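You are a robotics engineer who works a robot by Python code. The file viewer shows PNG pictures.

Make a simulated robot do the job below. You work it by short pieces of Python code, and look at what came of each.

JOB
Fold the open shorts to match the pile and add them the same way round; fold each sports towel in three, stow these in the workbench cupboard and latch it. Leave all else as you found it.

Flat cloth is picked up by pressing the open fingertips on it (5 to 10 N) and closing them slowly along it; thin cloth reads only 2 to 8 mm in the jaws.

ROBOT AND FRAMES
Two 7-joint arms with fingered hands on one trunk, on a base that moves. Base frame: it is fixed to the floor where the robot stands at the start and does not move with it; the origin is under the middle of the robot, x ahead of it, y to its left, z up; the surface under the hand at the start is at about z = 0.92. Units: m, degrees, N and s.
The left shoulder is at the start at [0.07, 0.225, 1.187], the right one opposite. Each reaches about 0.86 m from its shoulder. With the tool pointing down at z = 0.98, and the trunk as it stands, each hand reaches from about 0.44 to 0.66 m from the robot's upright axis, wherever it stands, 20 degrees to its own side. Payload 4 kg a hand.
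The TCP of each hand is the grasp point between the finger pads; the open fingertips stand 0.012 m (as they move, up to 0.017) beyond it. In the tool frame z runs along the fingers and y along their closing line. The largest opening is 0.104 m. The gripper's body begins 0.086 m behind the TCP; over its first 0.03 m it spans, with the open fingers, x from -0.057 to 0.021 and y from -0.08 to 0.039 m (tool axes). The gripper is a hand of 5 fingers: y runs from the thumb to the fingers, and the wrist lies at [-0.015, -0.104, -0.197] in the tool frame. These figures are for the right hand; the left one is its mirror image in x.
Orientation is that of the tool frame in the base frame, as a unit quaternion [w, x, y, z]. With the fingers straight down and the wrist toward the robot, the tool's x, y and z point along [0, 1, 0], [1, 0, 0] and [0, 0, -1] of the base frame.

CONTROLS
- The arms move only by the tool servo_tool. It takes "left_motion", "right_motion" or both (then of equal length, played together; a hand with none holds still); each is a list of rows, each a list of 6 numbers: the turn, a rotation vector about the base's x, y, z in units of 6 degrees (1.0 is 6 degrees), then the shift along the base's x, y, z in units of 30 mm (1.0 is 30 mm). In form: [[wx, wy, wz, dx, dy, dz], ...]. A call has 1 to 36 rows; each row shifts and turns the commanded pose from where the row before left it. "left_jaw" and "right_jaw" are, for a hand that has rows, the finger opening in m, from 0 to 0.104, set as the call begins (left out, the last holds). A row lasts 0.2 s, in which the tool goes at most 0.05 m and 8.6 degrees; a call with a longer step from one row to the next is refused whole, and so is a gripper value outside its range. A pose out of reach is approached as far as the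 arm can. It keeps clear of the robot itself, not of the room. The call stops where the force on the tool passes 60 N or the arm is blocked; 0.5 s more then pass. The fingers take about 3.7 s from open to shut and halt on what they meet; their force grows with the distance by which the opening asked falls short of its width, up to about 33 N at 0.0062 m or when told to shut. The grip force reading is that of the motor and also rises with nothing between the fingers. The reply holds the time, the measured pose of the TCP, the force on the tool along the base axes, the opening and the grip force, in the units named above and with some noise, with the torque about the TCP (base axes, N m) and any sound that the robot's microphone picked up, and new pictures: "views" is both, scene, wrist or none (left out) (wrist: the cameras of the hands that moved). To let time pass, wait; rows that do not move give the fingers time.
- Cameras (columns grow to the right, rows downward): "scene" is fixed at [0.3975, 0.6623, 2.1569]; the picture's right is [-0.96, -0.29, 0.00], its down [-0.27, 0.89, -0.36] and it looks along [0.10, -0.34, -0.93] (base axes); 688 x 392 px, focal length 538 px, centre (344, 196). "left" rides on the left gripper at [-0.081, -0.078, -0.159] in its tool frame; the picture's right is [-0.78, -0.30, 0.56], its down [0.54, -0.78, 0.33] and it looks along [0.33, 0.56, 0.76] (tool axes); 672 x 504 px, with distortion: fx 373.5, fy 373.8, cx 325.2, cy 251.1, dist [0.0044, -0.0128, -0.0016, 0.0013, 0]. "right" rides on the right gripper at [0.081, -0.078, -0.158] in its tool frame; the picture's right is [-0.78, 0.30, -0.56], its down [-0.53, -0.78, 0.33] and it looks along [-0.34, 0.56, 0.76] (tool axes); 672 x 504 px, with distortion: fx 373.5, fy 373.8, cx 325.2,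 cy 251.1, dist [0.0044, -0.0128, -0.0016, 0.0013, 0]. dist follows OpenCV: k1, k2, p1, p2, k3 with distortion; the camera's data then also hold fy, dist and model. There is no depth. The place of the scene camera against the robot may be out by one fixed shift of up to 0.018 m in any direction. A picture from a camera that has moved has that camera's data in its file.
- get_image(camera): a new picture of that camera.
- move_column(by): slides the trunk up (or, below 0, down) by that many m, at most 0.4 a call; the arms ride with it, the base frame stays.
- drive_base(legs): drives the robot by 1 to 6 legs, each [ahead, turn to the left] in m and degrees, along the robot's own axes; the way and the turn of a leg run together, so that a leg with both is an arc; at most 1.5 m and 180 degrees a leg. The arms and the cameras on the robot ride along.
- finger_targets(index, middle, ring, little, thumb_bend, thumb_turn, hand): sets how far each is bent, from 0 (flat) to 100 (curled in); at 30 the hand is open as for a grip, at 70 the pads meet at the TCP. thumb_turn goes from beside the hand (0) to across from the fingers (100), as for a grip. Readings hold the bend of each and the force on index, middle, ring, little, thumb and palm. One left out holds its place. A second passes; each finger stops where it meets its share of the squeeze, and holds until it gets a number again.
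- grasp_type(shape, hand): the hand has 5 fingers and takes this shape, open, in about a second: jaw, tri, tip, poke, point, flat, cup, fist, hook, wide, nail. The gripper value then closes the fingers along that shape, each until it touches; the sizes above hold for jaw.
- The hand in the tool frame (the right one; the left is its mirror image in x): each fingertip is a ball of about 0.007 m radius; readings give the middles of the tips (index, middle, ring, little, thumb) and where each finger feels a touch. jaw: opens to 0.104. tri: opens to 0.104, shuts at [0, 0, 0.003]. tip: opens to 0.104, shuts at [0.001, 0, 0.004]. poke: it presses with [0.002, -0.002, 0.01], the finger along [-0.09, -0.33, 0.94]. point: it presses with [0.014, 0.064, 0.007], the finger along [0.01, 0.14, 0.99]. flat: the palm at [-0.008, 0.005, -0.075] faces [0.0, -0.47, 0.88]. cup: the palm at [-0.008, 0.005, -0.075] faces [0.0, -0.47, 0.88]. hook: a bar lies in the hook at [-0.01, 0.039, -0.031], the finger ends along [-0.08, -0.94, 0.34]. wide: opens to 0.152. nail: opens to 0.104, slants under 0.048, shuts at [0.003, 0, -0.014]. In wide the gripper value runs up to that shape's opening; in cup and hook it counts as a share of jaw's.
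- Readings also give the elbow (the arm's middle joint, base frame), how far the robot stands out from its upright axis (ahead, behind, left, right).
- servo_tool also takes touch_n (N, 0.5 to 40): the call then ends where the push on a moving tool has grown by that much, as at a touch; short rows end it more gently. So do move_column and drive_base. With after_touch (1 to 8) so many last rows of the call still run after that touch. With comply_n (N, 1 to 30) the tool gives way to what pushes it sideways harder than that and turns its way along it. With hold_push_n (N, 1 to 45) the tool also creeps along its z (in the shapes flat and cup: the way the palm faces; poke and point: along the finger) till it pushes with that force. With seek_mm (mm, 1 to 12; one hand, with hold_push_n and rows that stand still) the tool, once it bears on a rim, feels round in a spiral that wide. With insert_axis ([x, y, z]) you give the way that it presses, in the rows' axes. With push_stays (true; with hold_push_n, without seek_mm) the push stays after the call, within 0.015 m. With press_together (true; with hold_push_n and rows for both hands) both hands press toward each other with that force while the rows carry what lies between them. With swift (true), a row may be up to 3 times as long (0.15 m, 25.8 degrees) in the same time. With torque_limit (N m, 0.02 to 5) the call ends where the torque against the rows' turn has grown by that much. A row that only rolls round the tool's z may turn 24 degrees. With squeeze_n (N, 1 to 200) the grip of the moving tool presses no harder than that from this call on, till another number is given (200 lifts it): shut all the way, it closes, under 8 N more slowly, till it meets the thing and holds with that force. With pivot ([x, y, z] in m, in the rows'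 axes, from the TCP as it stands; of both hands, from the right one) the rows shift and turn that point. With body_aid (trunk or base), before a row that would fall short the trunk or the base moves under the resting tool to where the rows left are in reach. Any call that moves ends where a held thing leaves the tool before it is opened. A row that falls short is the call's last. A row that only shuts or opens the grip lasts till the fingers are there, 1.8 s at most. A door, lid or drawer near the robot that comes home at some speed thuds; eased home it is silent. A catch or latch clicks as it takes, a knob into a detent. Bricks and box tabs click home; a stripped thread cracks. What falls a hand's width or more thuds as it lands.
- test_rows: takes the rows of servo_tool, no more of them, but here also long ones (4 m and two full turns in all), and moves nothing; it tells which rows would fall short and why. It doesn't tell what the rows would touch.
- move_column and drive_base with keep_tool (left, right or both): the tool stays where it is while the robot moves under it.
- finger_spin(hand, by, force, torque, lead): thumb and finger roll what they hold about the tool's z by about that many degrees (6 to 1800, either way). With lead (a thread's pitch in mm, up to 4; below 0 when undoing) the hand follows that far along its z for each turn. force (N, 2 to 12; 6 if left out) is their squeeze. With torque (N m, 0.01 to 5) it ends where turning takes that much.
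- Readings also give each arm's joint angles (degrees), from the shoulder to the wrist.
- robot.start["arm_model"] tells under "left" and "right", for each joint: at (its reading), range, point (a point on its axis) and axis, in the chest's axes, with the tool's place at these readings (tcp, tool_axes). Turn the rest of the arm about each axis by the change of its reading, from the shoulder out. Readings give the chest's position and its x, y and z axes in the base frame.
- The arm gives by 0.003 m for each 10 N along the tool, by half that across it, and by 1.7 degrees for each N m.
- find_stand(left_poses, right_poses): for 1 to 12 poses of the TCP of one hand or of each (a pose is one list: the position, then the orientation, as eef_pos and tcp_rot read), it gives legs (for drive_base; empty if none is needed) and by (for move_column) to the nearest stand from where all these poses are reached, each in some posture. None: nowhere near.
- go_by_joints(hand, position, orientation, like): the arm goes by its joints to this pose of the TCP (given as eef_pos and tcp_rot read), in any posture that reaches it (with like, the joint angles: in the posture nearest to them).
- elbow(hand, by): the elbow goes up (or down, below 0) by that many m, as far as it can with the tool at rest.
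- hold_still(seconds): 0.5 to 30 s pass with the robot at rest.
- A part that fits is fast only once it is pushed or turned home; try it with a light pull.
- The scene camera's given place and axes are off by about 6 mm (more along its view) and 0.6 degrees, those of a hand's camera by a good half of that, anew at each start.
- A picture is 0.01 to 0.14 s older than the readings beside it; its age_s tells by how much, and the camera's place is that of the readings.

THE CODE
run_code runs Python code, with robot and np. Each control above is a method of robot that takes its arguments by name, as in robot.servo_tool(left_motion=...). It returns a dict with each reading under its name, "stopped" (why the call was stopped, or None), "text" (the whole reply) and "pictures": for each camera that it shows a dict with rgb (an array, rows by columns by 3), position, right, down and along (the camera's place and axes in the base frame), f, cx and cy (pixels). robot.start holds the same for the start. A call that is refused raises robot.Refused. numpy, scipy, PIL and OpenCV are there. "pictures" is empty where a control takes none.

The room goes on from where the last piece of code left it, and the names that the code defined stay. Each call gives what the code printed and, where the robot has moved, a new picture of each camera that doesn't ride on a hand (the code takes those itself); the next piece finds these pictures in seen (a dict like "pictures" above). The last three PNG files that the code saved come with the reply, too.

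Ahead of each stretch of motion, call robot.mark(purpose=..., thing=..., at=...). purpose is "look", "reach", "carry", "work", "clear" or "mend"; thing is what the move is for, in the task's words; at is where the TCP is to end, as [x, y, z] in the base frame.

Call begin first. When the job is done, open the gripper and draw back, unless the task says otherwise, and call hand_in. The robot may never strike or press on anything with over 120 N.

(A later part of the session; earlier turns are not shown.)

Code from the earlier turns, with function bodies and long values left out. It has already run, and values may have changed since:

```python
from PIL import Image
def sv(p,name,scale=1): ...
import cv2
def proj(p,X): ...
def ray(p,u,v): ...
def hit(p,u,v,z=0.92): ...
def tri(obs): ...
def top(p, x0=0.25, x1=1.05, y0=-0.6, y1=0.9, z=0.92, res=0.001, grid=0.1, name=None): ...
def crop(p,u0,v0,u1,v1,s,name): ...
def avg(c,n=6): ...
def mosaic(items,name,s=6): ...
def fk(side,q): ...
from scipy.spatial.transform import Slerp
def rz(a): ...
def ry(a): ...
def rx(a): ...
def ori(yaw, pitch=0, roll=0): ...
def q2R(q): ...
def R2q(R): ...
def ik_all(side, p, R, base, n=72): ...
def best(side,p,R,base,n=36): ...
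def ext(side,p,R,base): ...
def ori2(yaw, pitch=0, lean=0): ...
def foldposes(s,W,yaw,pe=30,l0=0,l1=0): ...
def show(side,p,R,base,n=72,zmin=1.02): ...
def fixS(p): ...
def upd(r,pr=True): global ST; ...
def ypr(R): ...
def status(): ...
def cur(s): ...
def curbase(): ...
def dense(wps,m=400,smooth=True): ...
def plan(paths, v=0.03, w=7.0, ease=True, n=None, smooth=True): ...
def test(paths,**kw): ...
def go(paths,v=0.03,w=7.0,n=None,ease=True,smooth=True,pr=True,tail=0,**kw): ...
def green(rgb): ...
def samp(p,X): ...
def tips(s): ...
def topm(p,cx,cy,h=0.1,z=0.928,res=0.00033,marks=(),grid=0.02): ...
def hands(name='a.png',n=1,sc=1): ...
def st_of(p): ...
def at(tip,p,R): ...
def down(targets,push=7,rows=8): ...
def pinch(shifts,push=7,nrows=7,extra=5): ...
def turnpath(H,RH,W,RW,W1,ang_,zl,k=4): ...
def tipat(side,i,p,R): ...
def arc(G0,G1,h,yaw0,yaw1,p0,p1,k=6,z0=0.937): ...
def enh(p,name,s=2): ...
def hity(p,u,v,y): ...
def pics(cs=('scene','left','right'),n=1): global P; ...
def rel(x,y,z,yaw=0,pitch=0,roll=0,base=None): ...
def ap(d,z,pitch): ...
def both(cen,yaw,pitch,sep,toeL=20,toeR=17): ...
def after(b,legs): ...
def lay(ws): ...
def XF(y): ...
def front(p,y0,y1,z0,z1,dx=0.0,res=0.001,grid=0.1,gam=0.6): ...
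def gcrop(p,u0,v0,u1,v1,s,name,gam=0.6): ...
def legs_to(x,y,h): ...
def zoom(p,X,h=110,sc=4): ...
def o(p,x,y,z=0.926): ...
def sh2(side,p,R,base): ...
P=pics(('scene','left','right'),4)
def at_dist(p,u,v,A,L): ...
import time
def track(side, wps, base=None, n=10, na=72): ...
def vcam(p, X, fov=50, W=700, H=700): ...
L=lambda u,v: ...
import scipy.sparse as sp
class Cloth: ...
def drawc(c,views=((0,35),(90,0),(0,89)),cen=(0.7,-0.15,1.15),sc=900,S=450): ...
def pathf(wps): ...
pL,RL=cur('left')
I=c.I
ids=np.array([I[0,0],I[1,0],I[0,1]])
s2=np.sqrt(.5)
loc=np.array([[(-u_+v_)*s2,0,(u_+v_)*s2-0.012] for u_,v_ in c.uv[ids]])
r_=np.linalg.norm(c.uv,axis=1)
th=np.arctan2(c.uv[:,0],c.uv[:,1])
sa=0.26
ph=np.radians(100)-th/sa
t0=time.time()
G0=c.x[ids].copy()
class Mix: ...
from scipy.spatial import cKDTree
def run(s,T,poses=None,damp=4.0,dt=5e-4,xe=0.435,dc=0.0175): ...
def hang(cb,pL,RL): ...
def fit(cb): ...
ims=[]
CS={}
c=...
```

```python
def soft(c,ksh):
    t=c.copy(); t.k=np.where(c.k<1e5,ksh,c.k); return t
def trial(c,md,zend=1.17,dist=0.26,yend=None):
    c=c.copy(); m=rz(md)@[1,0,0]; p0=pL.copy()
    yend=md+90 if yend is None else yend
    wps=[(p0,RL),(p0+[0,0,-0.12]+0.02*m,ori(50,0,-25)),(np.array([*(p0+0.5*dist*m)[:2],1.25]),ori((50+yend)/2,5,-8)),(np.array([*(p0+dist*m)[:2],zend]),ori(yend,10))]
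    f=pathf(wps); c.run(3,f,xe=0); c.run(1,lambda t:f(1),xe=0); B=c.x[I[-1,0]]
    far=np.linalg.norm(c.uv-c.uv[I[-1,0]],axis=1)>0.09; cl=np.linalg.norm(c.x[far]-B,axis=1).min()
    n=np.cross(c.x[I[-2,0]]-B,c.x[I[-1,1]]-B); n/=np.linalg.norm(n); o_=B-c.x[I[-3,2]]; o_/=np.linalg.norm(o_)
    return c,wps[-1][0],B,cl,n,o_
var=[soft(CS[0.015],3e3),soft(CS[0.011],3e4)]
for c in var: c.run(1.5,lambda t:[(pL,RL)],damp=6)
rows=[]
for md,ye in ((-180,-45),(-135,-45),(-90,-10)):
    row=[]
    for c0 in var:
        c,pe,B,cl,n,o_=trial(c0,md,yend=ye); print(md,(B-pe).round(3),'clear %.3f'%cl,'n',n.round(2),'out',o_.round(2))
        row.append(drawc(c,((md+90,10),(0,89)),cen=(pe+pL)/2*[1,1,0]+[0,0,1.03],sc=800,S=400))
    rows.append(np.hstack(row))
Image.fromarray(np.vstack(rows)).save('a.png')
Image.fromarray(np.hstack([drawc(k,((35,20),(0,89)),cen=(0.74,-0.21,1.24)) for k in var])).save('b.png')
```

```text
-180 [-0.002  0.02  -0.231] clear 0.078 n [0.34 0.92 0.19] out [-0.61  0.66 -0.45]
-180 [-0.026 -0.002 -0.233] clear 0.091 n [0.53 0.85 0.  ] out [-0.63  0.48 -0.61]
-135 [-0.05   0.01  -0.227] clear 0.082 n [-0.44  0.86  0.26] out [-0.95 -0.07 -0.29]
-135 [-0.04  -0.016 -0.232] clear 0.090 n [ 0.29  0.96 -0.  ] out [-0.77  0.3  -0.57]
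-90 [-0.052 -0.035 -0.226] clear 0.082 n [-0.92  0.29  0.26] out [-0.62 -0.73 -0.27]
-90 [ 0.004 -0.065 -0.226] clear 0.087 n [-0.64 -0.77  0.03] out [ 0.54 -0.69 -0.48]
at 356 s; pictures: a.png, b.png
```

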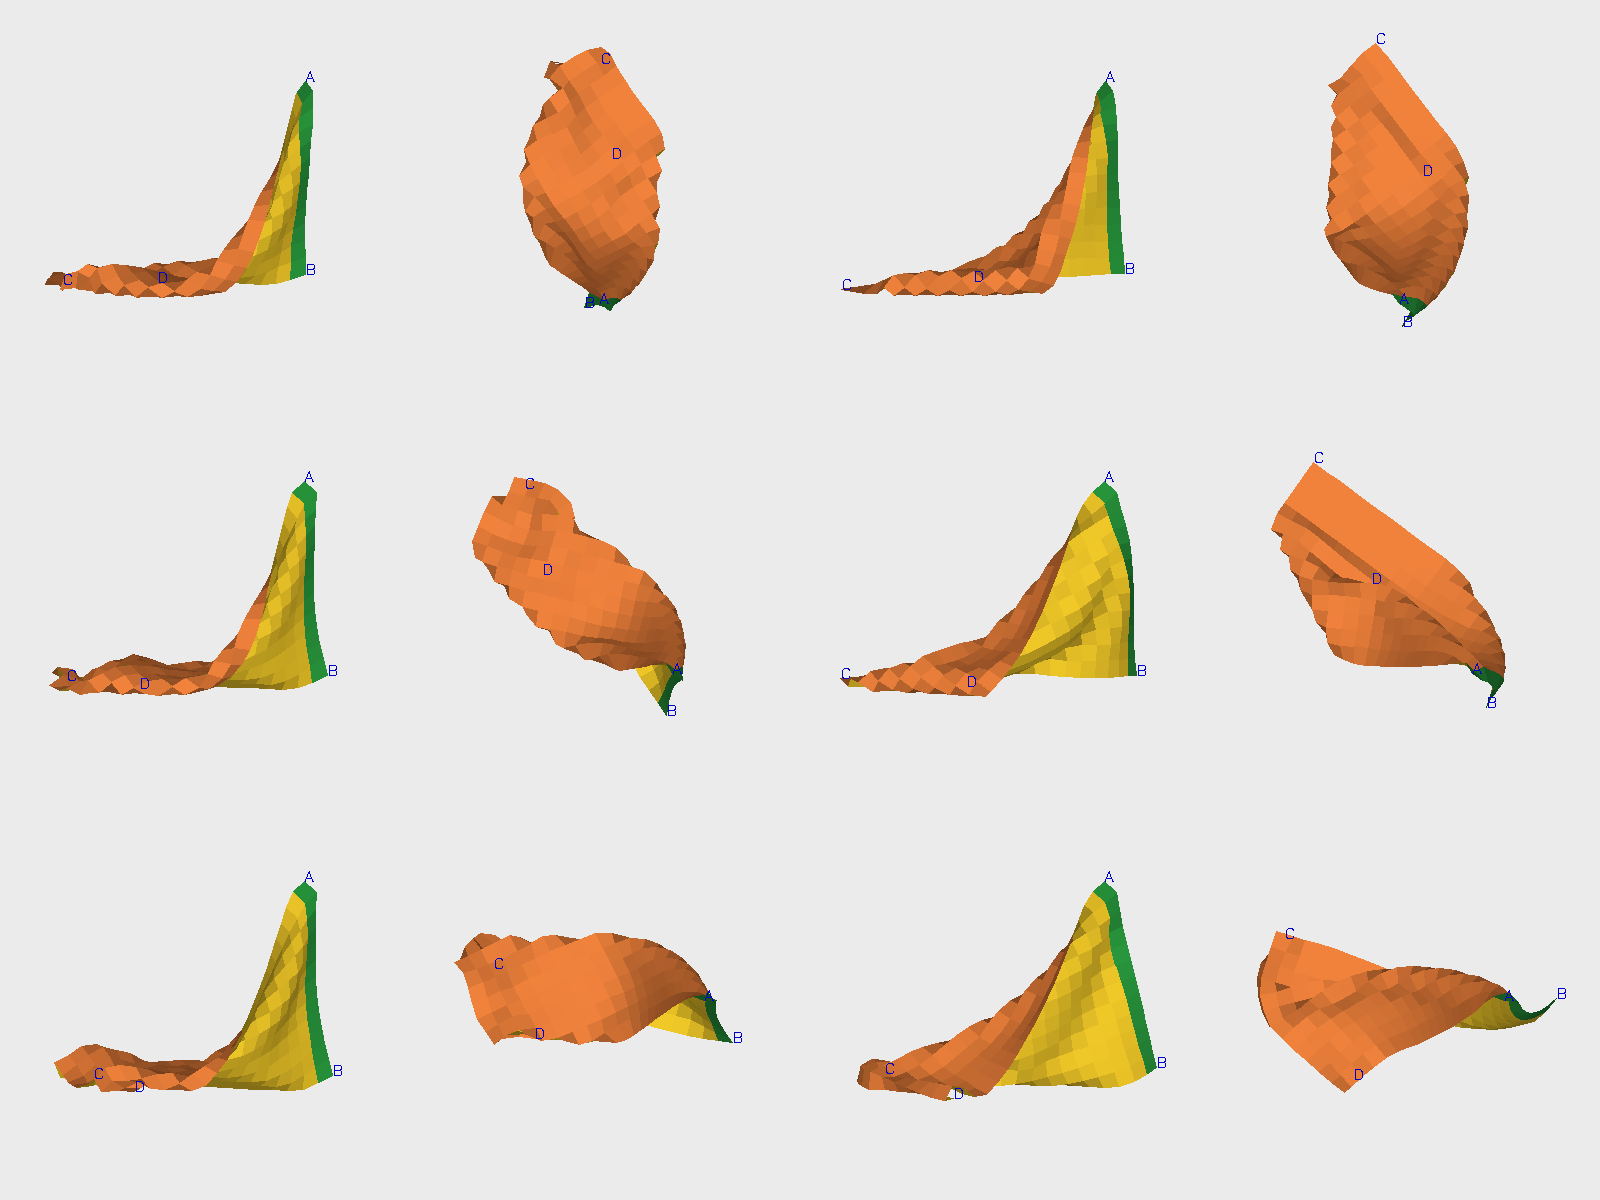

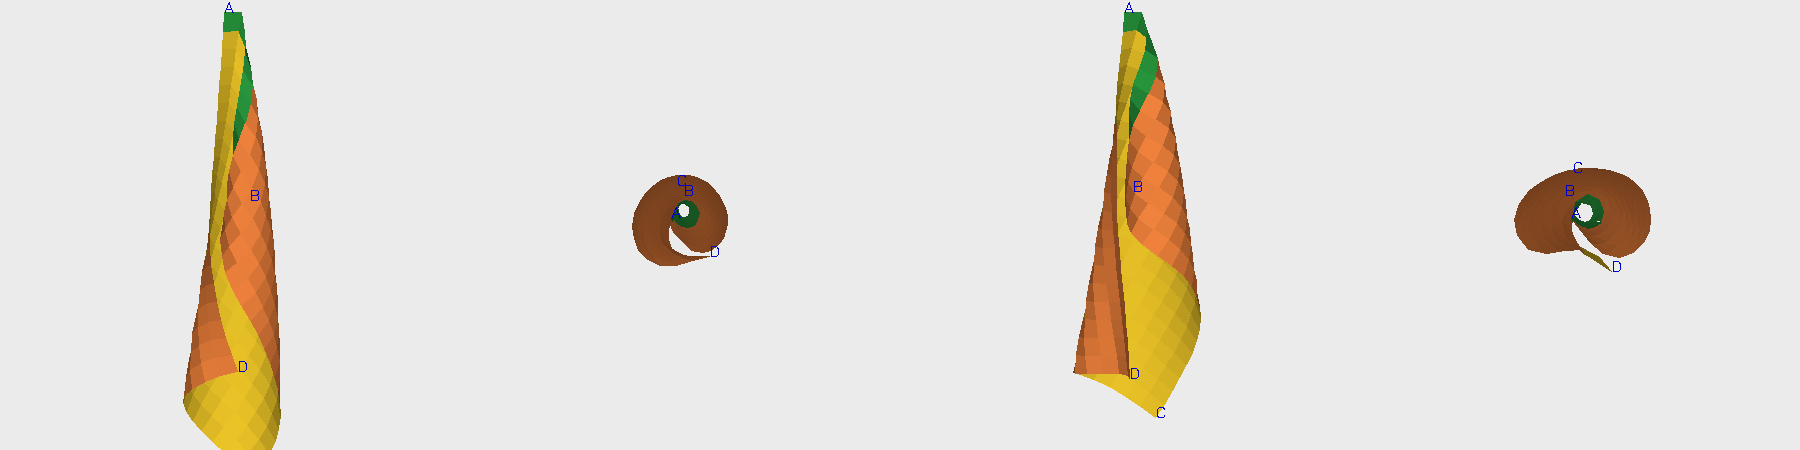

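```python
Lw=[((0.72,-0.11,1.44),ori(45,-3,-25)),((0.70,-0.11,1.36),ori(25,2,-12)),((0.685,-0.21,1.26),ori(0,6,-3)),((0.67,-0.33,1.215),ori(-15,8,0))]
var+= [hang(0.015,pL,RL),soft(hang(0.012,pL,RL),6e3)]
row=[]
for c0 in var:
    c=c0.copy(); f=pathf([(pL,RL)]+[(np.array(p),R) for p,R in Lw]); c.run(5,f); c.run(1,lambda t:f(1)); B=c.x[I[-1,0]]
    o_=B-c.x[I[-3,2]]; print(B.round(3),(o_/np.linalg.norm(o_)).round(2),c.x[:,1].min().round(2))
    row.append(np.vstack([drawc(c,(v,),cen=(0.68,-0.23,1.05),sc=900,S=420) for v in ((0,10),(0,89))]))
Image.fromarray(np.hstack(row)).save('a.png')
Rw=[((0.61,-0.38,1.20),ori(-40,-12,66)),((0.615,-0.44,1.16),ori(-28,-6,60)),((0.62,-0.49,1.11),ori(-18,0,55)),((0.63,-0.51,1.07),ori(-12,0,52))]
track('left',Lw,n=4); track('right',Rw,n=4)
r=test({'left':Lw,'right':Rw},v=0.02,w=5)
```

```text
[ 0.646 -0.37   0.985] [ 0.1  -0.94 -0.33] -0.37
[ 0.61  -0.327  0.991] [-0.53  0.72 -0.45] -0.37
[ 0.591 -0.348  0.995] [-0.9   0.26 -0.35] -0.36
[ 0.69  -0.407  0.993] [ 0.39 -0.89 -0.22] -0.41
   (array([ 0.72, -0.11,  1.44]), 22, [141, 27, -106, 79, 93, -93, 108], array([0.43, 0.14, 1.51]))
   (array([ 0.7 , -0.11,  1.36]), 27, [137, 32, -108, 92, 90, -88, 94], array([0.44, 0.17, 1.49]))
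   (array([ 0.69, -0.21,  1.26]), 36, [129, 22, -111, 99, 82, -74, 88], array([0.48, 0.11, 1.47]))
   (array([ 0.67, -0.33,  1.22]), 30, [123, 7, -110, 90, 77, -66, 84], array([0.5 , 0.02, 1.45]))
   (array([ 0.61, -0.38,  1.2 ]), 16, [51, 64, -47, 128, 48, -44, 114], array([ 0.22, -0.7 ,  1.19]))
   (array([ 0.61, -0.44,  1.16]), 26, [46, 69, -45, 118, 72, -35, 81], array([ 0.18, -0.71,  1.2 ]))
   (array([ 0.62, -0.49,  1.11]), 36, [43, 71, -46, 108, 91, -31, 50], array([ 0.17, -0.71,  1.2 ]))
   (array([ 0.63, -0.51,  1.07]), 46, [35, 63, -36, 98, 99, -40, 29], array([ 0.19, -0.7 ,  1.16]))
27 rows: every row is in reach
left fingertips at the last pose, as now bent (base frame): [[0.667, -0.335, 1.213], [0.664, -0.318, 1.215], [0.678, -0.303, 1.215], [0.68, -0.289, 1.228], [0.658, -0.326, 1.213]]
right fingertips at the last pose, as now bent (base frame): [[0.663, -0.51, 1.072], [0.661, -0.52, 1.059], [0.659, -0.533, 1.049], [0.656, -0.552, 1.043], [0.598, -0.501, 1.068]]
at 356 s; pictures: scene, a.png
```

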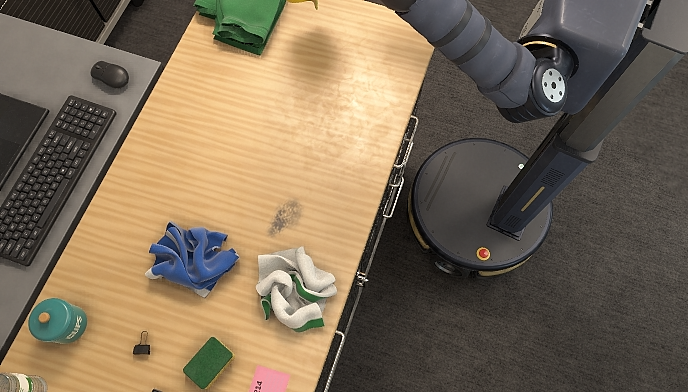

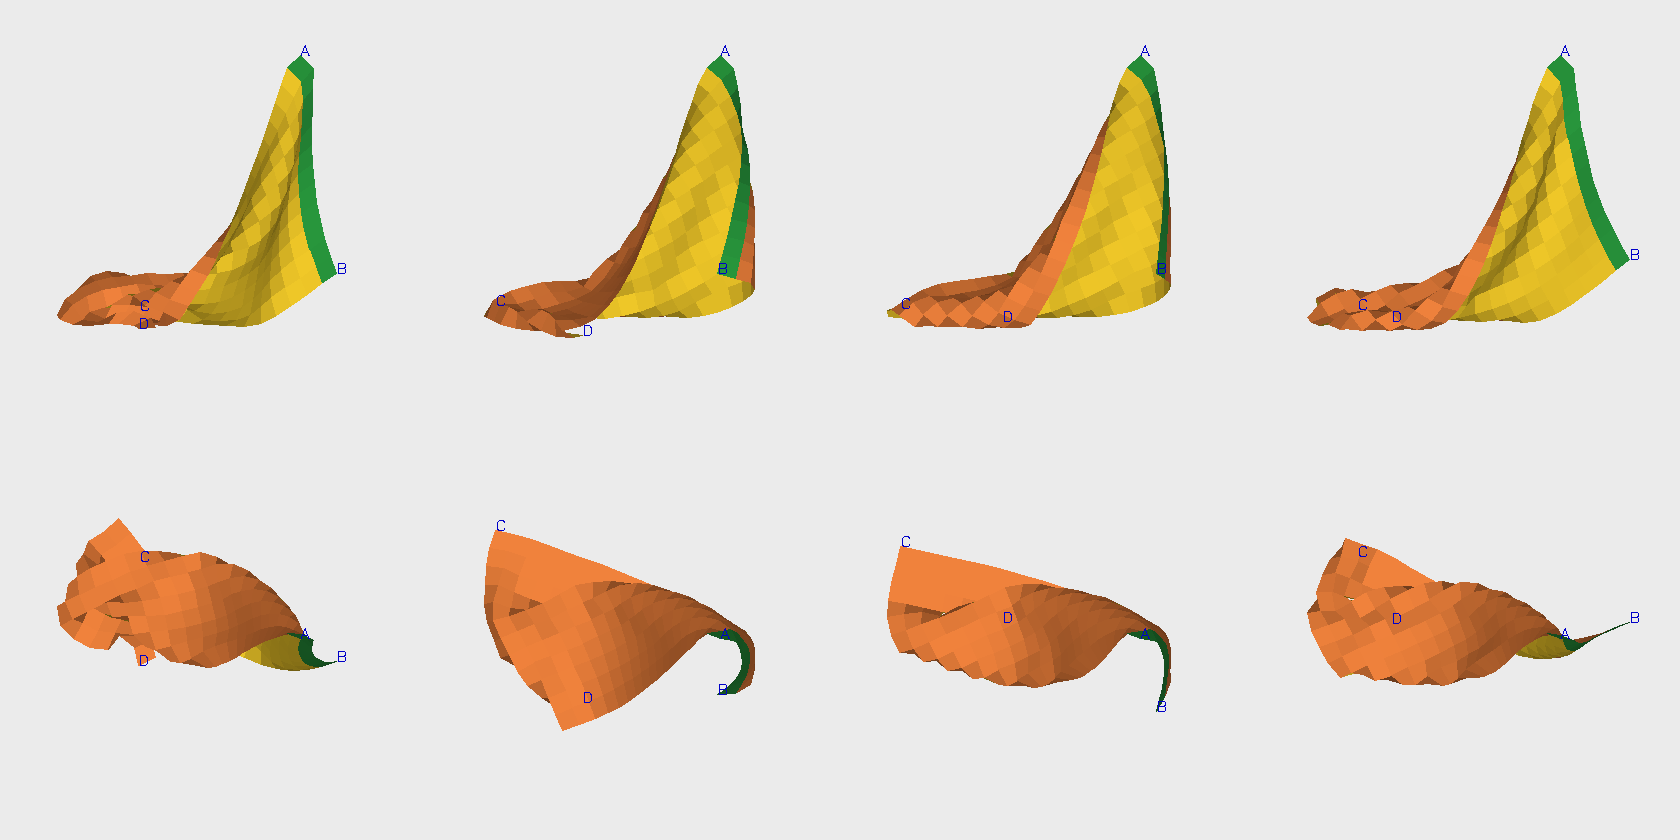

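```python
opts={'a':[((0.70,-0.10,1.44),ori(50,-3,-25)),((0.67,-0.09,1.36),ori(42,0,-18)),((0.675,-0.20,1.25),ori(34,3,-12)),((0.69,-0.33,1.195),ori(28,4,-10))],
'b':[((0.70,-0.07,1.44),ori(50,-3,-25)),((0.67,-0.05,1.35),ori(38,0,-15)),((0.675,-0.18,1.24),ori(25,3,-5)),((0.69,-0.33,1.19),ori(15,4,10))]}
rows=[]
for k,Lw in opts.items():
    row=[]
    for c0 in var:
        c=c0.copy(); f=pathf([(pL,RL)]+[(np.array(p),R) for p,R in Lw]); c.run(5,f); c.run(1,lambda t:f(1)); B=c.x[I[-1,0]]
        o_=B-c.x[I[-3,2]]; print(k,B.round(3),(o_/np.linalg.norm(o_)).round(2),c.x[:,1].min().round(2))
        row.append(drawc(c,((0,89),),cen=(0.68,-0.21,1.05),sc=900,S=420))
    rows.append(np.hstack(row)); track('left',Lw,n=4)
Image.fromarray(np.vstack(rows)).save('a.png')
```

```text
a [ 0.674 -0.367  0.967] [ 0.4  -0.82 -0.42] -0.37
a [ 0.691 -0.41   0.975] [ 0.39 -0.81 -0.44] -0.41
a [ 0.673 -0.416  0.977] [ 0.04 -0.92 -0.4 ] -0.42
a [ 0.691 -0.384  0.969] [ 0.52 -0.75 -0.41] -0.38
   (array([ 0.7 , -0.1 ,  1.44]), 17, [142, 28, -106, 82, 93, -98, 114], array([0.43, 0.15, 1.52]))
   (array([ 0.67, -0.09,  1.36]), 24, [144, 33, -113, 99, 94, -91, 115], array([0.42, 0.18, 1.51]))
   (array([ 0.67, -0.2 ,  1.25]), 30, [132, 15, -115, 97, 89, -85, 123], array([0.47, 0.08, 1.49]))
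   (array([ 0.69, -0.33,  1.2 ]), 18, [120, -5, -113, 75, 85, -84, 118], array([ 0.49, -0.05,  1.44]))
b [ 0.672 -0.361  0.956] [ 0.42 -0.77 -0.49] -0.36
b [ 0.688 -0.412  0.963] [-0.13 -0.89 -0.44] -0.41
b [ 0.686 -0.402  0.962] [ 0.43 -0.75 -0.5 ] -0.4
b [ 0.685 -0.366  0.956] [ 0.49 -0.71 -0.5 ] -0.37
   (array([ 0.7 , -0.07,  1.44]), 20, [146, 32, -110, 85, 95, -95, 112], array([0.41, 0.17, 1.52]))
   (array([ 0.67, -0.05,  1.35]), 25, [145, 39, -115, 102, 93, -90, 107], array([0.41, 0.21, 1.5 ]))
   (array([ 0.67, -0.18,  1.24]), 30, [130, 19, -114, 99, 87, -85, 110], array([0.48, 0.1 , 1.48]))
   (array([ 0.69, -0.33,  1.19]), 12, [115, -11, -111, 62, 84, -92, 90], array([ 0.49, -0.08,  1.41]))
at 356 s; pictures: a.png
```

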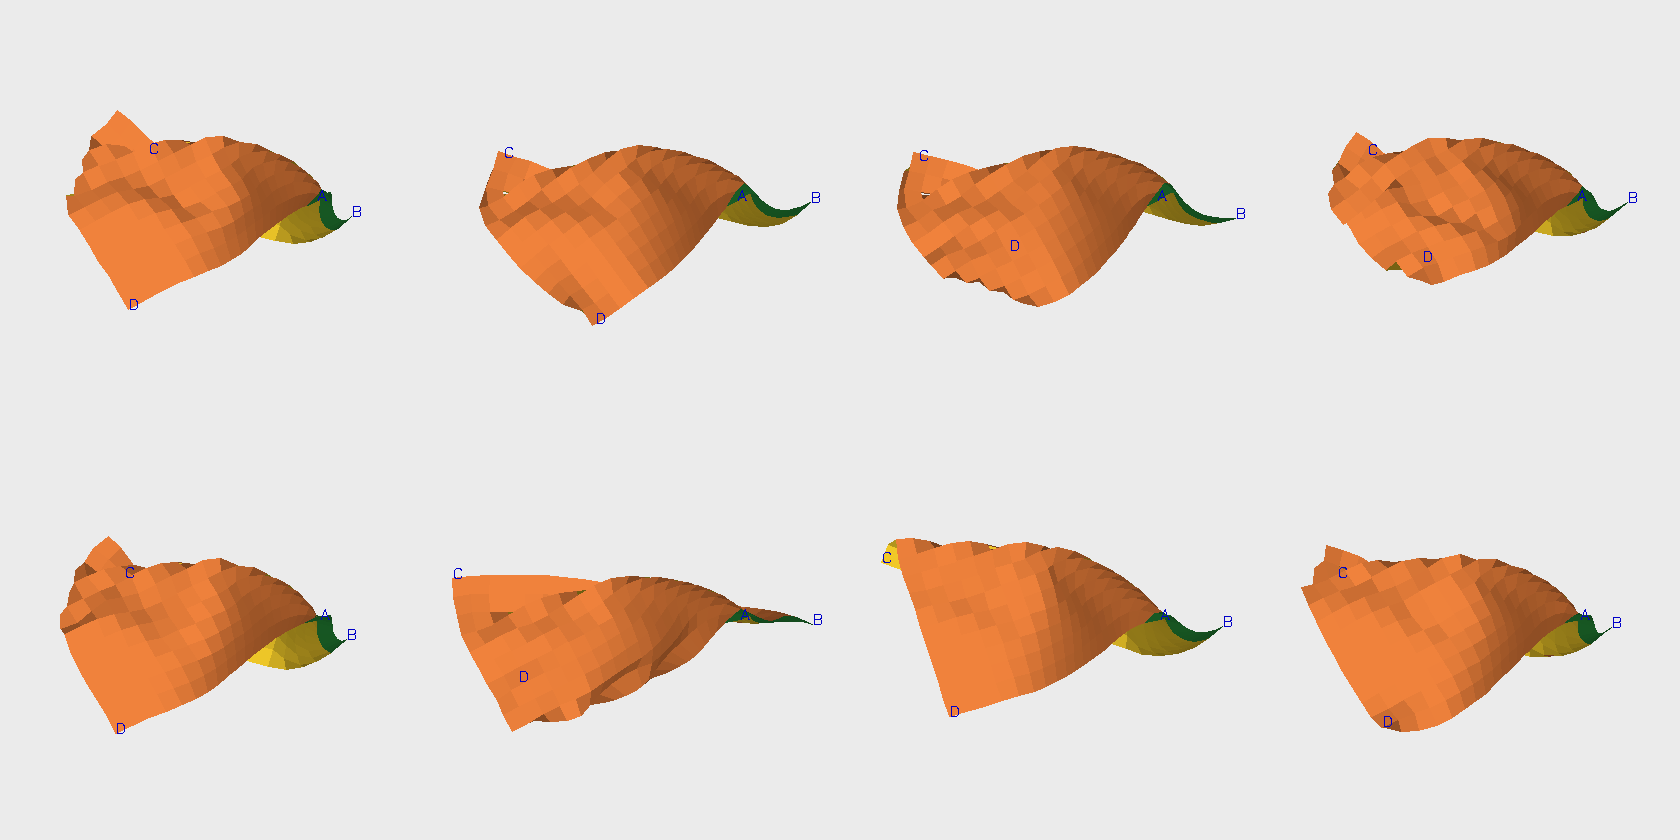

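```python
Lw=[((0.70,-0.10,1.44),ori(50,-3,-25)),((0.665,-0.08,1.36),ori(42,0,-18)),((0.668,-0.19,1.25),ori(32,3,-12)),((0.68,-0.325,1.20),ori(24,4,-10))]
Rw=[((0.61,-0.38,1.19),ori(-38,-12,66)),((0.62,-0.44,1.14),ori(-22,-6,60)),((0.635,-0.49,1.08),ori(-8,0,55)),((0.655,-0.51,1.04),ori(2,0,54))]
r=test({'left':Lw,'right':Rw},v=0.02,w=5)
robot.mark(purpose='work',thing='yellow sports towel, open out its short edge',at=[0.68,-0.325,1.20])
if 'every row' in r['text']: go({'left':Lw,'right':Rw},v=0.02,w=5,tail=3)
hands('a.png',2)
V=vcam(P['right'],(0.68,-0.36,1.02),70,800,800); Image.fromarray(V['rgb']).save('b.png')
```

```text
29 rows: every row is in reach
left fingertips at the last pose, as now bent (base frame): [[0.681, -0.331, 1.199], [0.668, -0.32, 1.199], [0.669, -0.3, 1.195], [0.663, -0.285, 1.206], [0.668, -0.33, 1.199]]
right fingertips at the last pose, as now bent (base frame): [[0.687, -0.502, 1.042], [0.687, -0.512, 1.028], [0.688, -0.525, 1.018], [0.69, -0.544, 1.012], [0.622, -0.509, 1.038]]
t 362.5 stopped: None base [0.107, -0.1591, -10.3] chest z 1.282
  left [0.6797, -0.3247, 1.2001] z=[ 0.13 -0.13 -0.98] y=[0.91 0.42 0.07] F [0.2, 1.9, -0.9] open 0.0 gf 33.3 ff [0.1, 0.0, 0.0, 0.1, 0.1, 0.0] q [114, 0, -103, 80, 75, -90, 116] elb [0.511, -0.023, 1.414]
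  right [0.6546, -0.5101, 1.0402] z=[-0.03  0.81 -0.58] y=[ 1.    0.03 -0.  ] F [-0.5, -0.4, 0.2] open 0.0492 gf 0.1 ff [0.0, 0.0, 0.0, 0.1, 0.0, 0.0] q [45, 53, -43, 77, 117, -54, 2] elb [0.245, -0.675, 1.145]
at 363 s; pictures: scene, a.png, b.png
```

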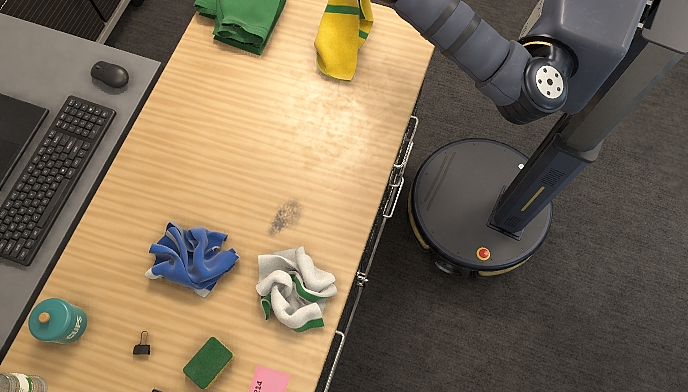

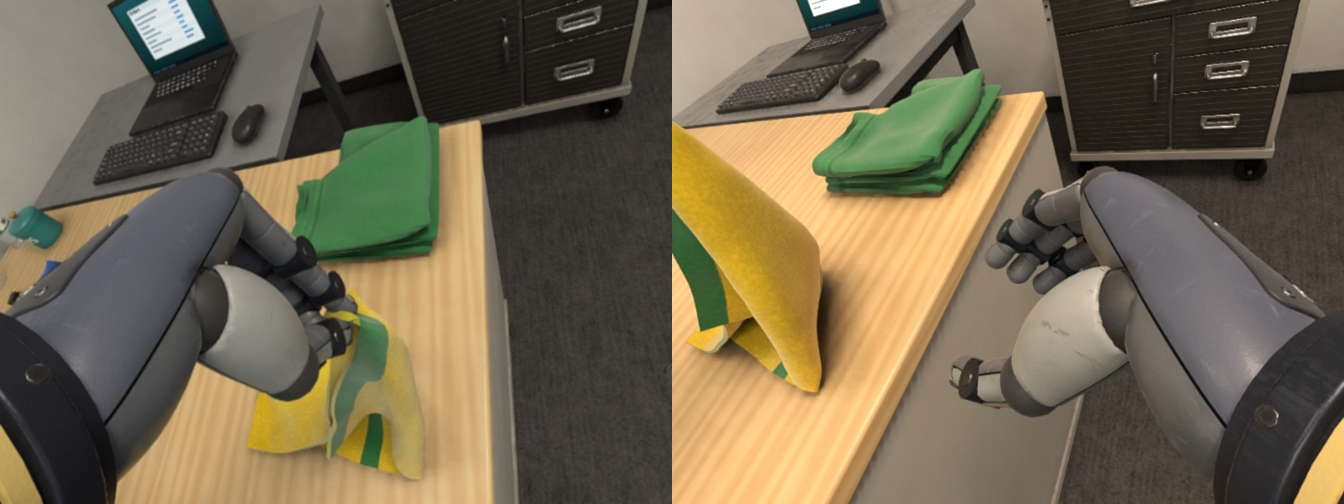

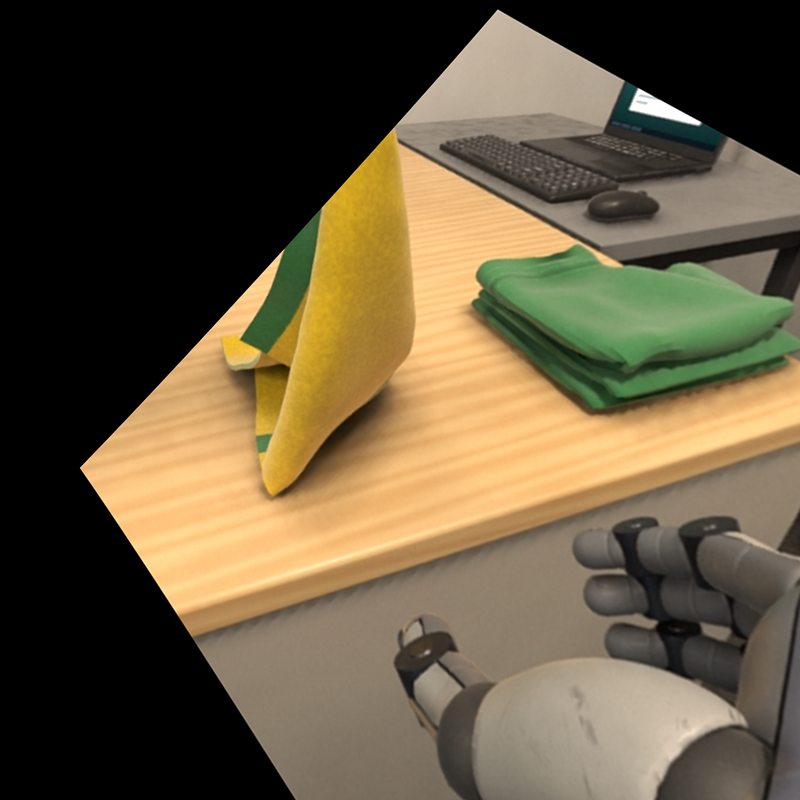

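```python
P=pics(('scene','left','right'),4)
Image.fromarray(np.hstack([np.array(Image.fromarray(P['left']['rgb'][290:504,230:444]).resize((856,856),Image.BICUBIC)),np.array(Image.fromarray(P['right']['rgb'][190:404,0:214]).resize((856,856),Image.BICUBIC))])).save('a.png')
print('B',tri([(P['left'],330,457),(P['right'],28,331)]))
print('foot',tri([(P['left'],420,478),(P['right'],146,391)]))
print(P['left']['position'],P['right']['position'])
Image.fromarray(P['scene']['rgb'][0:100,290:410]).resize((960,800),Image.BICUBIC).save('b.png')
```

```text
B (array([ 0.61501116, -0.24225512,  1.01172132]), [0.0010008254527100547, 0.0010008254527102676])
foot (array([ 0.60950448, -0.30386637,  0.92364514]), [0.0016207198023907468, 0.0016207198023905226])
[ 0.6193 -0.4092  1.365 ] [ 0.5797 -0.5923  1.1984]
at 363 s; pictures: a.png, b.png
```

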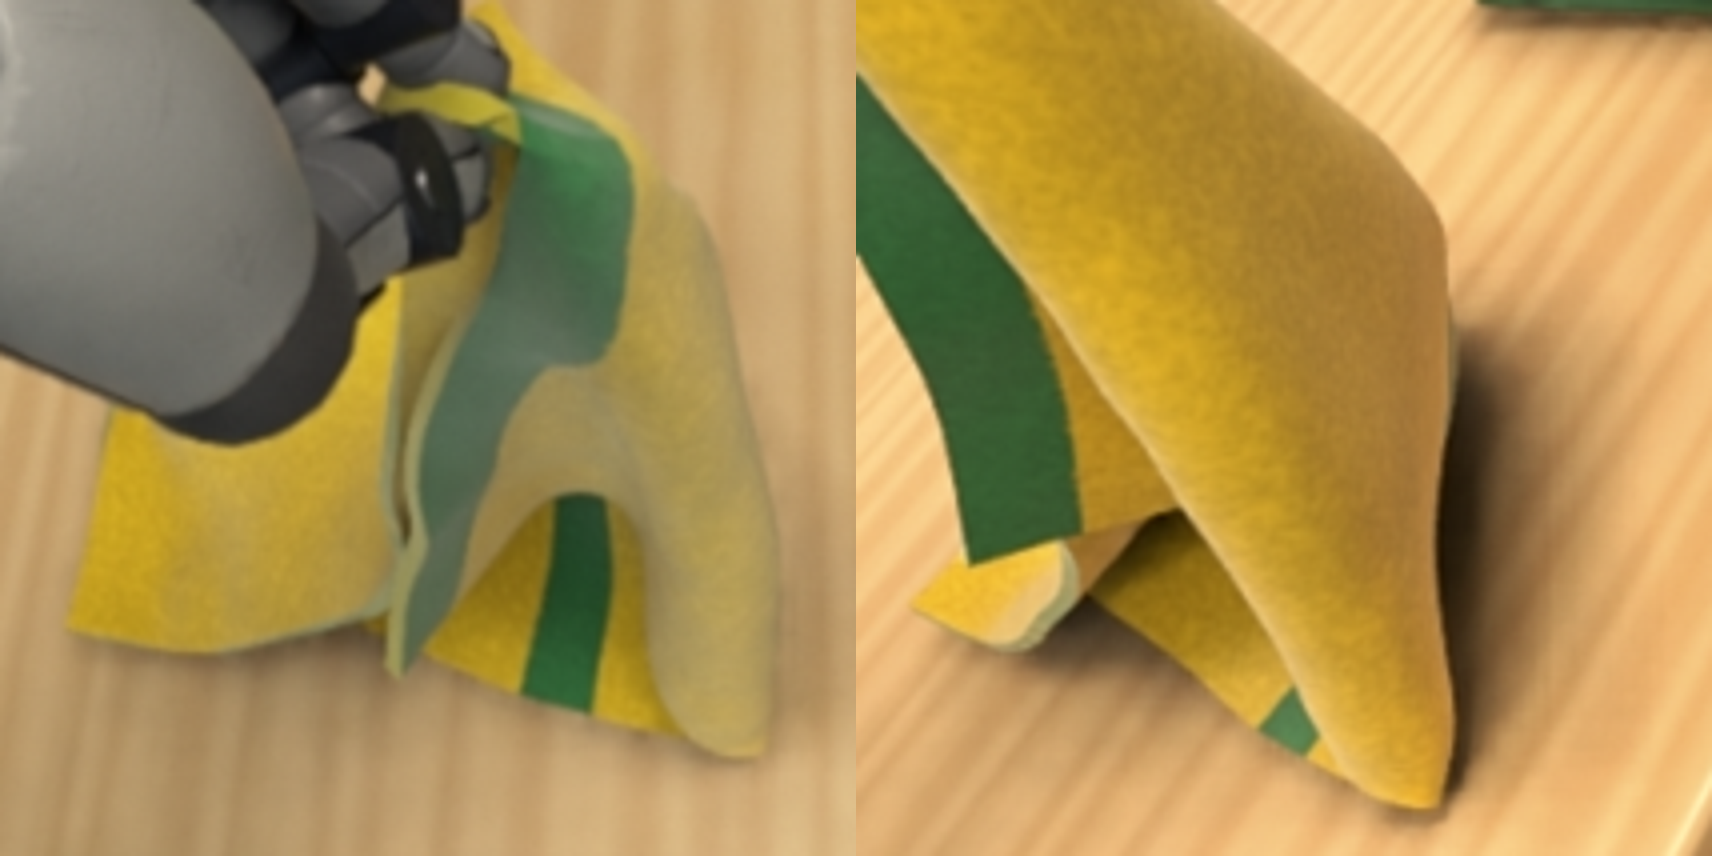

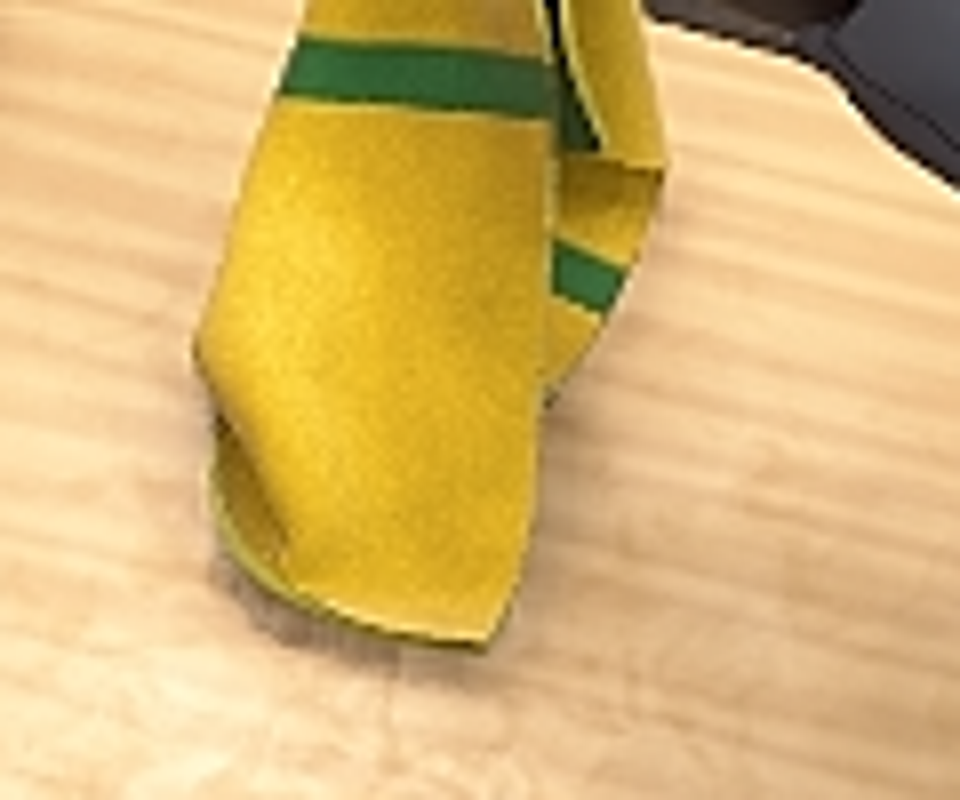

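```python
Lz=lambda u,v:(P['left'],230+(u+.5)/4-.5,290+(v+.5)/4-.5); Rz=lambda u,v:(P['right'],(u-856+.5)/4-.5,190+(v+.5)/4-.5); Sz=lambda u,v:(P['scene'],290+(u+.5)/8-.5,(v+.5)/8-.5)
print('B',tri([Lz(402,678),Rz(971,564)]),tri([Lz(402,678),Rz(971,564),Sz(603,150)]))
print('D',tri([Lz(68,628),Rz(912,607)]),tri([Lz(68,628),Rz(912,607),Sz(490,645)]))
print('inner',tri([Lz(455,600),Rz(1082,530)]))
print('arch',tri([Lz(560,497),Rz(1185,512)]))
def curvetri(pa,ptsa,pb,ptsb):
    ptsb=np.array(ptsb,float); t=np.linspace(0,len(ptsb)-1,200); pb_=np.stack([np.interp(t,np.arange(len(ptsb)),ptsb[:,i]) for i in range(2)],1)
    for a in ptsa:
        res=[tri([pa(*a),pb(*q)]) for q in pb_]; k=int(np.argmin([x[1][0] for x in res])); print('  ',a,res[k][0].round(3),round(res[k][1][0],4),pb_[k].round())
print('AB edge'); curvetri(Rz,[(971,564),(950,470),(935,400),(900,330),(860,258)],Lz,[(402,678),(425,545),(415,480),(430,410),(480,300),(510,190)])
print('AD edge'); curvetri(Sz,[(535,5),(548,80),(553,150),(548,300),(540,420)],Lz,[(400,280),(398,350),(385,450),(390,510),(402,545),(385,605),(220,650),(68,628)])
print('AD edge2'); curvetri(Rz,[(1062,545),(1075,580),(1045,625),(1005,650)],Lz,[(385,450),(390,510),(402,545),(385,605),(220,650),(68,628)])
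```

```text
B (array([ 0.61431584, -0.24299895,  1.01222092]), [8.319726897566628e-06, 8.319726897430082e-06]) (array([ 0.61599503, -0.24034828,  1.00991506]), [0.002221927099801764, 0.0015922164004034795, 0.003195044246463639])
D (array([ 0.61297002, -0.09157859,  0.93675653]), [0.0005036749502145844, 0.0005036749502149866]) (array([ 0.61297814, -0.092775  ,  0.93777255]), [0.0005778464083808651, 0.000655528447041159, 0.00018531368147219865])
inner (array([ 0.63069449, -0.24949829,  1.00150496]), [0.0012252724645276166, 0.0012252724645279282])
arch (array([ 0.64808687, -0.27216765,  0.99870778]), [0.008687903108016598, 0.008687903108016657])
AB edge
   (971, 564) [ 0.614 -0.243  1.012] 0.0 [402. 678.]
   (950, 470) [ 0.626 -0.254  1.034] 0.0 [412. 621.]
   (935, 400) [ 0.634 -0.262  1.048] 0.0 [419. 578.]
   (900, 330) [ 0.639 -0.27   1.065] 0.0 [425. 545.]
   (860, 258) [ 0.644 -0.275  1.08 ] 0.0001 [420. 510.]
AD edge
   (535, 5) [ 0.648 -0.254  1.052] 0.0 [389. 501.]
   (548, 80) [ 0.64  -0.247  1.028] 0.0001 [401. 548.]
   (553, 150) [ 0.635 -0.236  1.008] 0.0001 [393. 577.]
   (548, 300) [ 0.628 -0.209  0.968] 0.0 [363. 611.]
   (540, 420) [ 0.62  -0.175  0.95 ] 0.0 [281. 633.]
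AD edge2
   (1062, 545) [ 0.629 -0.222  0.987] 0.0001 [374. 608.]
   (1075, 580) [ 0.626 -0.204  0.969] 0.0001 [345. 616.]
   (1045, 625) [ 0.618 -0.166  0.946] 0.0002 [262. 638.]
   (1005, 650) [ 0.613 -0.098  0.91 ] 0.0 [133. 637.]
at 363 s; pictures: none, as the robot has not moved
```

```python
b=curbase(); G=np.array([0.633,-0.254,1.016])
for yaw in (-75,-90,-105,-118):
    for rl,pt in ((60,-20),(75,-20),(75,-5),(90,-20),(45,-20)):
        R=ori(yaw,pt,rl); print(yaw,rl,pt,sh2('right',G,R,b),'| pre',sh2('right',G-0.05*R[:,2],R,b),' y',R[:,1].round(2),' z',R[:,2].round(2))
```

```text
-75 60 -20 m25 e0.36 | pre m15 e0.31  y [ 0.53 -0.83 -0.17]  z [ 0.7   0.54 -0.47]
-75 75 -20 m20 e0.37 | pre m19 e0.33  y [ 0.56 -0.82 -0.09]  z [ 0.79  0.57 -0.24]
-75 75 -5 m13 e0.40 | pre m15 e0.35  y [ 0.34 -0.94 -0.02]  z [ 0.91  0.33 -0.26]
-75 90 -20 m20 e0.41 | pre m19 e0.38  y [ 0.57 -0.82 -0.  ]  z [ 0.82  0.57 -0.  ]
-75 45 -20 m22 e0.37 | pre m17 e0.33  y [ 0.48 -0.85 -0.24]  z [ 0.55  0.5  -0.66]
-90 60 -20 m20 e0.38 | pre m16 e0.33  y [ 0.3  -0.94 -0.17]  z [ 0.81  0.34 -0.47]
-90 75 -20 m10 e0.40 | pre m11 e0.35  y [ 0.33 -0.94 -0.09]  z [ 0.91  0.34 -0.24]
-90 75 -5 m10 e0.44 | pre m 3 e0.39  y [ 0.08 -1.   -0.02]  z [ 0.96  0.09 -0.26]
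-90 90 -20 m 9 e0.43 | pre m 6 e0.39  y [ 0.34 -0.94 -0.  ]  z [ 0.94  0.34 -0.  ]
-90 45 -20 m19 e0.39 | pre m20 e0.35  y [ 0.24 -0.94 -0.24]  z [ 0.66  0.34 -0.66]
-105 60 -20 m17 e0.42 | pre m14 e0.37  y [ 0.04 -0.98 -0.17]  z [ 0.87  0.12 -0.47]
-105 75 -20 m 7 e0.43 | pre m 5 e0.39  y [ 0.08 -0.99 -0.09]  z [ 0.97  0.1  -0.24]
-105 75 -5 m 3 e0.48 | pre none e0.45  y [-0.18 -0.98 -0.02]  z [ 0.95 -0.16 -0.26]
-105 90 -20 m 1 e0.46 | pre none e0.43  y [ 0.09 -1.   -0.  ]  z [ 1.    0.09 -0.  ]
-105 45 -20 m23 e0.42 | pre m24 e0.38  y [-0.01 -0.97 -0.24]  z [ 0.73  0.16 -0.66]
-118 60 -20 m11 e0.46 | pre m 9 e0.42  y [-0.18 -0.97 -0.17]  z [ 0.88 -0.08 -0.47]
-118 75 -20 m 4 e0.47 | pre m 2 e0.44  y [-0.15 -0.98 -0.09]  z [ 0.96 -0.12 -0.24]
-118 75 -5 m 4 e0.53 | pre none e0.50  y [-0.39 -0.92 -0.02]  z [ 0.89 -0.37 -0.26]
-118 90 -20 none e0.50 | pre none e0.48  y [-0.14 -0.99 -0.  ]  z [ 0.99 -0.14 -0.  ]
-118 45 -20 m19 e0.45 | pre m17 e0.42  y [-0.23 -0.94 -0.24]  z [ 0.75 -0.01 -0.66]
at 363 s; pictures: none, as the robot has not moved
```

```python
B=np.array([0.6143,-0.243,1.0122]); e1=np.array([0.44,-0.41,0.81]); e2=np.array([0.80,-0.31,-0.52]); e1/=np.linalg.norm(e1); e2-=e1*(e1@e2); e2/=np.linalg.norm(e2); nn=np.cross(e1,e2)
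Rg=ori(-118,-18,46); th=np.array([0,-0.0215,0.003])
def tp(a,b_,c_): return (B+a*e1+b_*e2+c_*nn-Rg@th,Rg)
Rw=[((0.60,-0.44,1.06),ori(-35,-8,50)),((0.565,-0.33,1.065),ori(-85,-15,47)),tp(0.016,-0.035,0.014)]
track('right',Rw,n=4)
r=test({'right':Rw})
robot.mark(purpose='reach',thing='yellow sports towel, second corner',at=tp(0.016,0.02,0)[0].round(3).tolist())
if 'every row' in r['text']: go({'right':Rw},right_jaw=0.028)
hands('a.png',3); print(tips('right'))
```

```text
(array([ 0.61, -0.46,  1.06]), 32, [37, 67, -46, 112, 71, -34, 68], array([ 0.18, -0.7 ,  1.18]))
   (array([ 0.58, -0.39,  1.06]), 8, [29, 48, -42, 136, 17, -79, 122], array([ 0.22, -0.65,  1.09]))
   (array([ 0.57, -0.31,  1.06]), 3, [16, -2, -42, 129, -37, -112, 111], array([ 0.25, -0.39,  0.97]))
   (array([ 0.59, -0.25,  1.04]), 1, [17, -22, -44, 104, -60, -114, 129], array([ 0.26, -0.28,  1.  ]))
18 rows: right hand would fall short: row 15, 16, 17, 18 (row 15: the arm would meet the robot's body; short by 0.007 m and 2.0 degrees; the last pose is in reach with the trunk moved by -0.05 m; with body_aid the robot looks for a place from which the rows are in reach)
right fingertips at the last pose, as now bent (base frame): [[0.592, -0.28, 1.039], [0.582, -0.274, 1.027], [0.569, -0.27, 1.018], [0.55, -0.265, 1.014], [0.604, -0.217, 1.05]]
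[[ 0.6858 -0.502   1.0433]
 [ 0.6861 -0.5124  1.0289]
 [ 0.6878 -0.5248  1.0187]
 [ 0.689  -0.5433  1.0127]
 [ 0.6214 -0.5077  1.0382]]
at 363 s; pictures: scene, a.png
```

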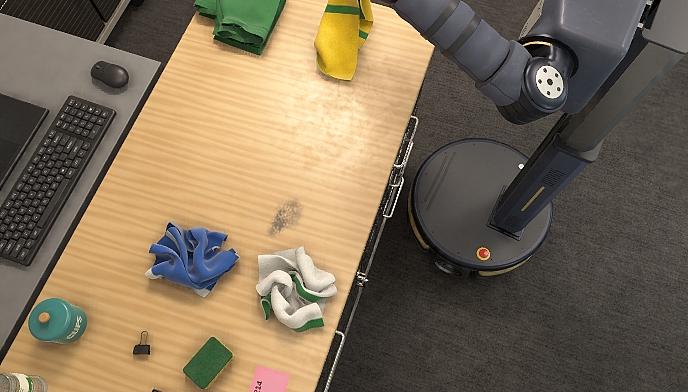

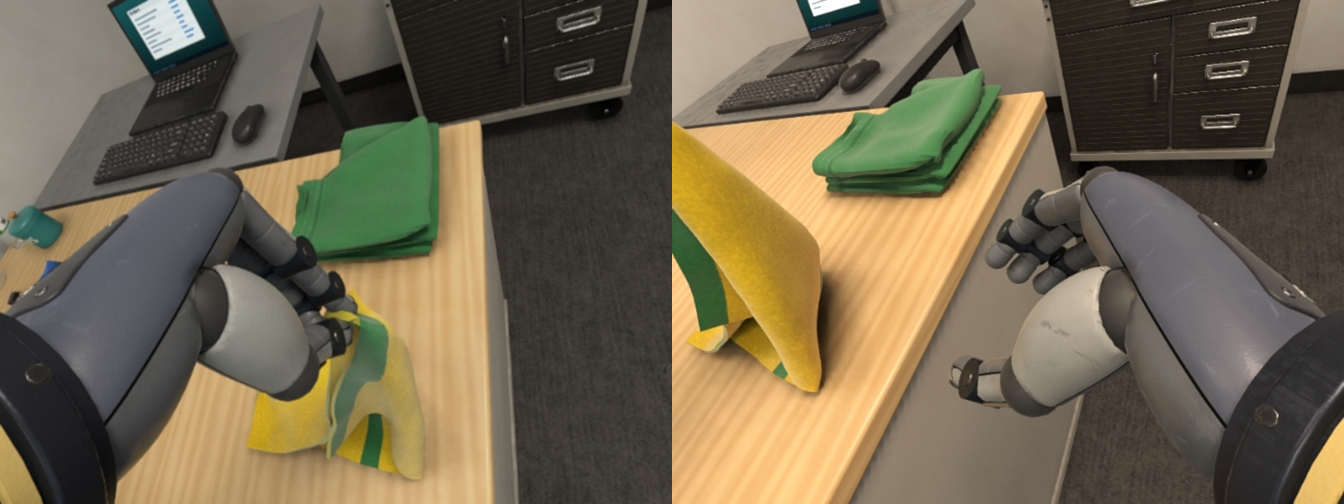

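```python
for yaw,pt,rl in ((-118,-18,46),(-105,-20,40),(-105,-25,30),(-118,-25,30),(-95,-20,45)):
    Rg=ori(yaw,pt,rl); print(yaw,pt,rl,'y',Rg[:,1].round(2),'z',Rg[:,2].round(2))
    p=tp(0.016,0.02,0)[0]
    rs=[x for x in ik_all('right',p,Rg,b,36) if x[1][5]<0 and x[0]>3]
    for x in rs[::2]: print('     m%.0f'%x[0],x[1].round().astype(int),x[2].round(2))
    Rw=[((0.60,-0.44,1.07),ori(-30,-8,(54+rl)/2)),((0.575,-0.33,1.07),ori((yaw-50)/2,-15,rl)),tp(0.016,-0.035,0.014),tp(0.016,0.02,0)]
    r=robot.test_rows(**plan({'right':Rw})); print('   ',r['text'].split('\n')[0][:260])
```

```text
-118 -18 46 y [-0.25 -0.94 -0.21] z [ 0.75 -0.05 -0.66]
     m7 [ 114  -16 -139   98   83  -76 -134] [ 0.44 -0.34  1.4 ]
     m17 [ 104   -6 -127   98   71  -91 -138] [ 0.46 -0.4   1.35]
     m10 [  91    2 -114   98   57 -105 -145] [ 0.46 -0.44  1.28]
     m4 [  19  -19  -38   98  -55 -107  132] [ 0.27 -0.3   0.99]
    right hand would fall short: row 15, 16, 17 (row 15: the arm would meet the robot's body; short by 0.015 m and 5.0 degrees; the last pose is in reach with the trunk moved by -0.1 m; with body_aid the robot looks for a place from which the rows are in reach)
-105 -20 40 y [-0.03 -0.96 -0.26] z [ 0.67  0.17 -0.72]
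     m5 [ 120  -11 -142  106   76  -62 -142] [ 0.43 -0.37  1.43]
     m17 [ 109    0 -130  106   66  -77 -148] [ 0.45 -0.43  1.38]
     m16 [  96    8 -117  106   56  -92 -156] [ 0.45 -0.48  1.31]
     m6 [  81   14 -101  106   43 -104 -166] [ 0.44 -0.51  1.23]
     m9 [  20  -13  -36  106  -39 -106  120] [ 0.27 -0.33  0.99]
    right hand would fall short: row 14, 15 (row 14: joint 6, 7 at its end (1 is at the shoulder); short by 0.027 m and 7.0 degrees; another posture of the arm reaches the last pose; with body_aid the robot looks for a place from which the rows are in reach)
-105 -25 30 y [-0.03 -0.93 -0.37] z [ 0.55  0.29 -0.78]
     m8 [ 119   -2 -139  105   80  -57 -156] [ 0.43 -0.42  1.43]
     m12 [ 107    8 -125  105   71  -72 -160] [ 0.44 -0.48  1.37]
     m5 [  93   15 -110  105   60  -87 -167] [ 0.44 -0.52  1.29]
    right hand would fall short: row 15, 16 (row 15: joint 6, 7 at its end (1 is at the shoulder); short by 0.009 m and 3.0 degrees; another posture of the arm reaches the last pose; with body_aid the robot looks for a place from which the rows are in reach)
-118 -25 30 y [-0.24 -0.9  -0.37] z [ 0.6   0.16 -0.78]
     m5 [ 122  -11 -142  100   94  -56 -150] [ 0.43 -0.37  1.44]
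     m17 [ 111    0 -130  100   82  -72 -150] [ 0.45 -0.43  1.39]
     m18 [  99    8 -115  100   71  -87 -154] [ 0.45 -0.48  1.32]
     m11 [  84   12  -99  100   58 -101 -161] [ 0.45 -0.5   1.25]
    right hand would fall short: row 14, 15, 16, 17 (row 14: joint 6, 7 at its end (1 is at the shoulder); short by 0.007 m and 2.0 degrees; the last pose is in reach with the trunk moved by -0.05 m; with body_aid the robot looks for a place from which the rows ar
-95 -20 45 y [ 0.16 -0.96 -0.24] z [ 0.69  0.28 -0.66]
     m8 [ 114   -3 -139  111   57  -68 -142] [ 0.44 -0.42  1.4 ]
     m20 [ 103    8 -127  111   49  -82 -152] [ 0.45 -0.48  1.34]
     m8 [  89   16 -112  111   38  -94 -164] [ 0.44 -0.52  1.27]
     m6 [  47   16  -69  111    2 -109  156] [ 0.36 -0.51  1.07]
     m8 [  33    8  -54  111  -14 -107  138] [ 0.32 -0.46  1.01]
     m14 [  21   -3  -41  111  -28 -101  122] [ 0.27 -0.39  0.98]
     m7 [ 12 -16 -31 111 -41 -91 108] [ 0.23 -0.31  0.98]
    every row is in reach
at 363 s; pictures: scene
```

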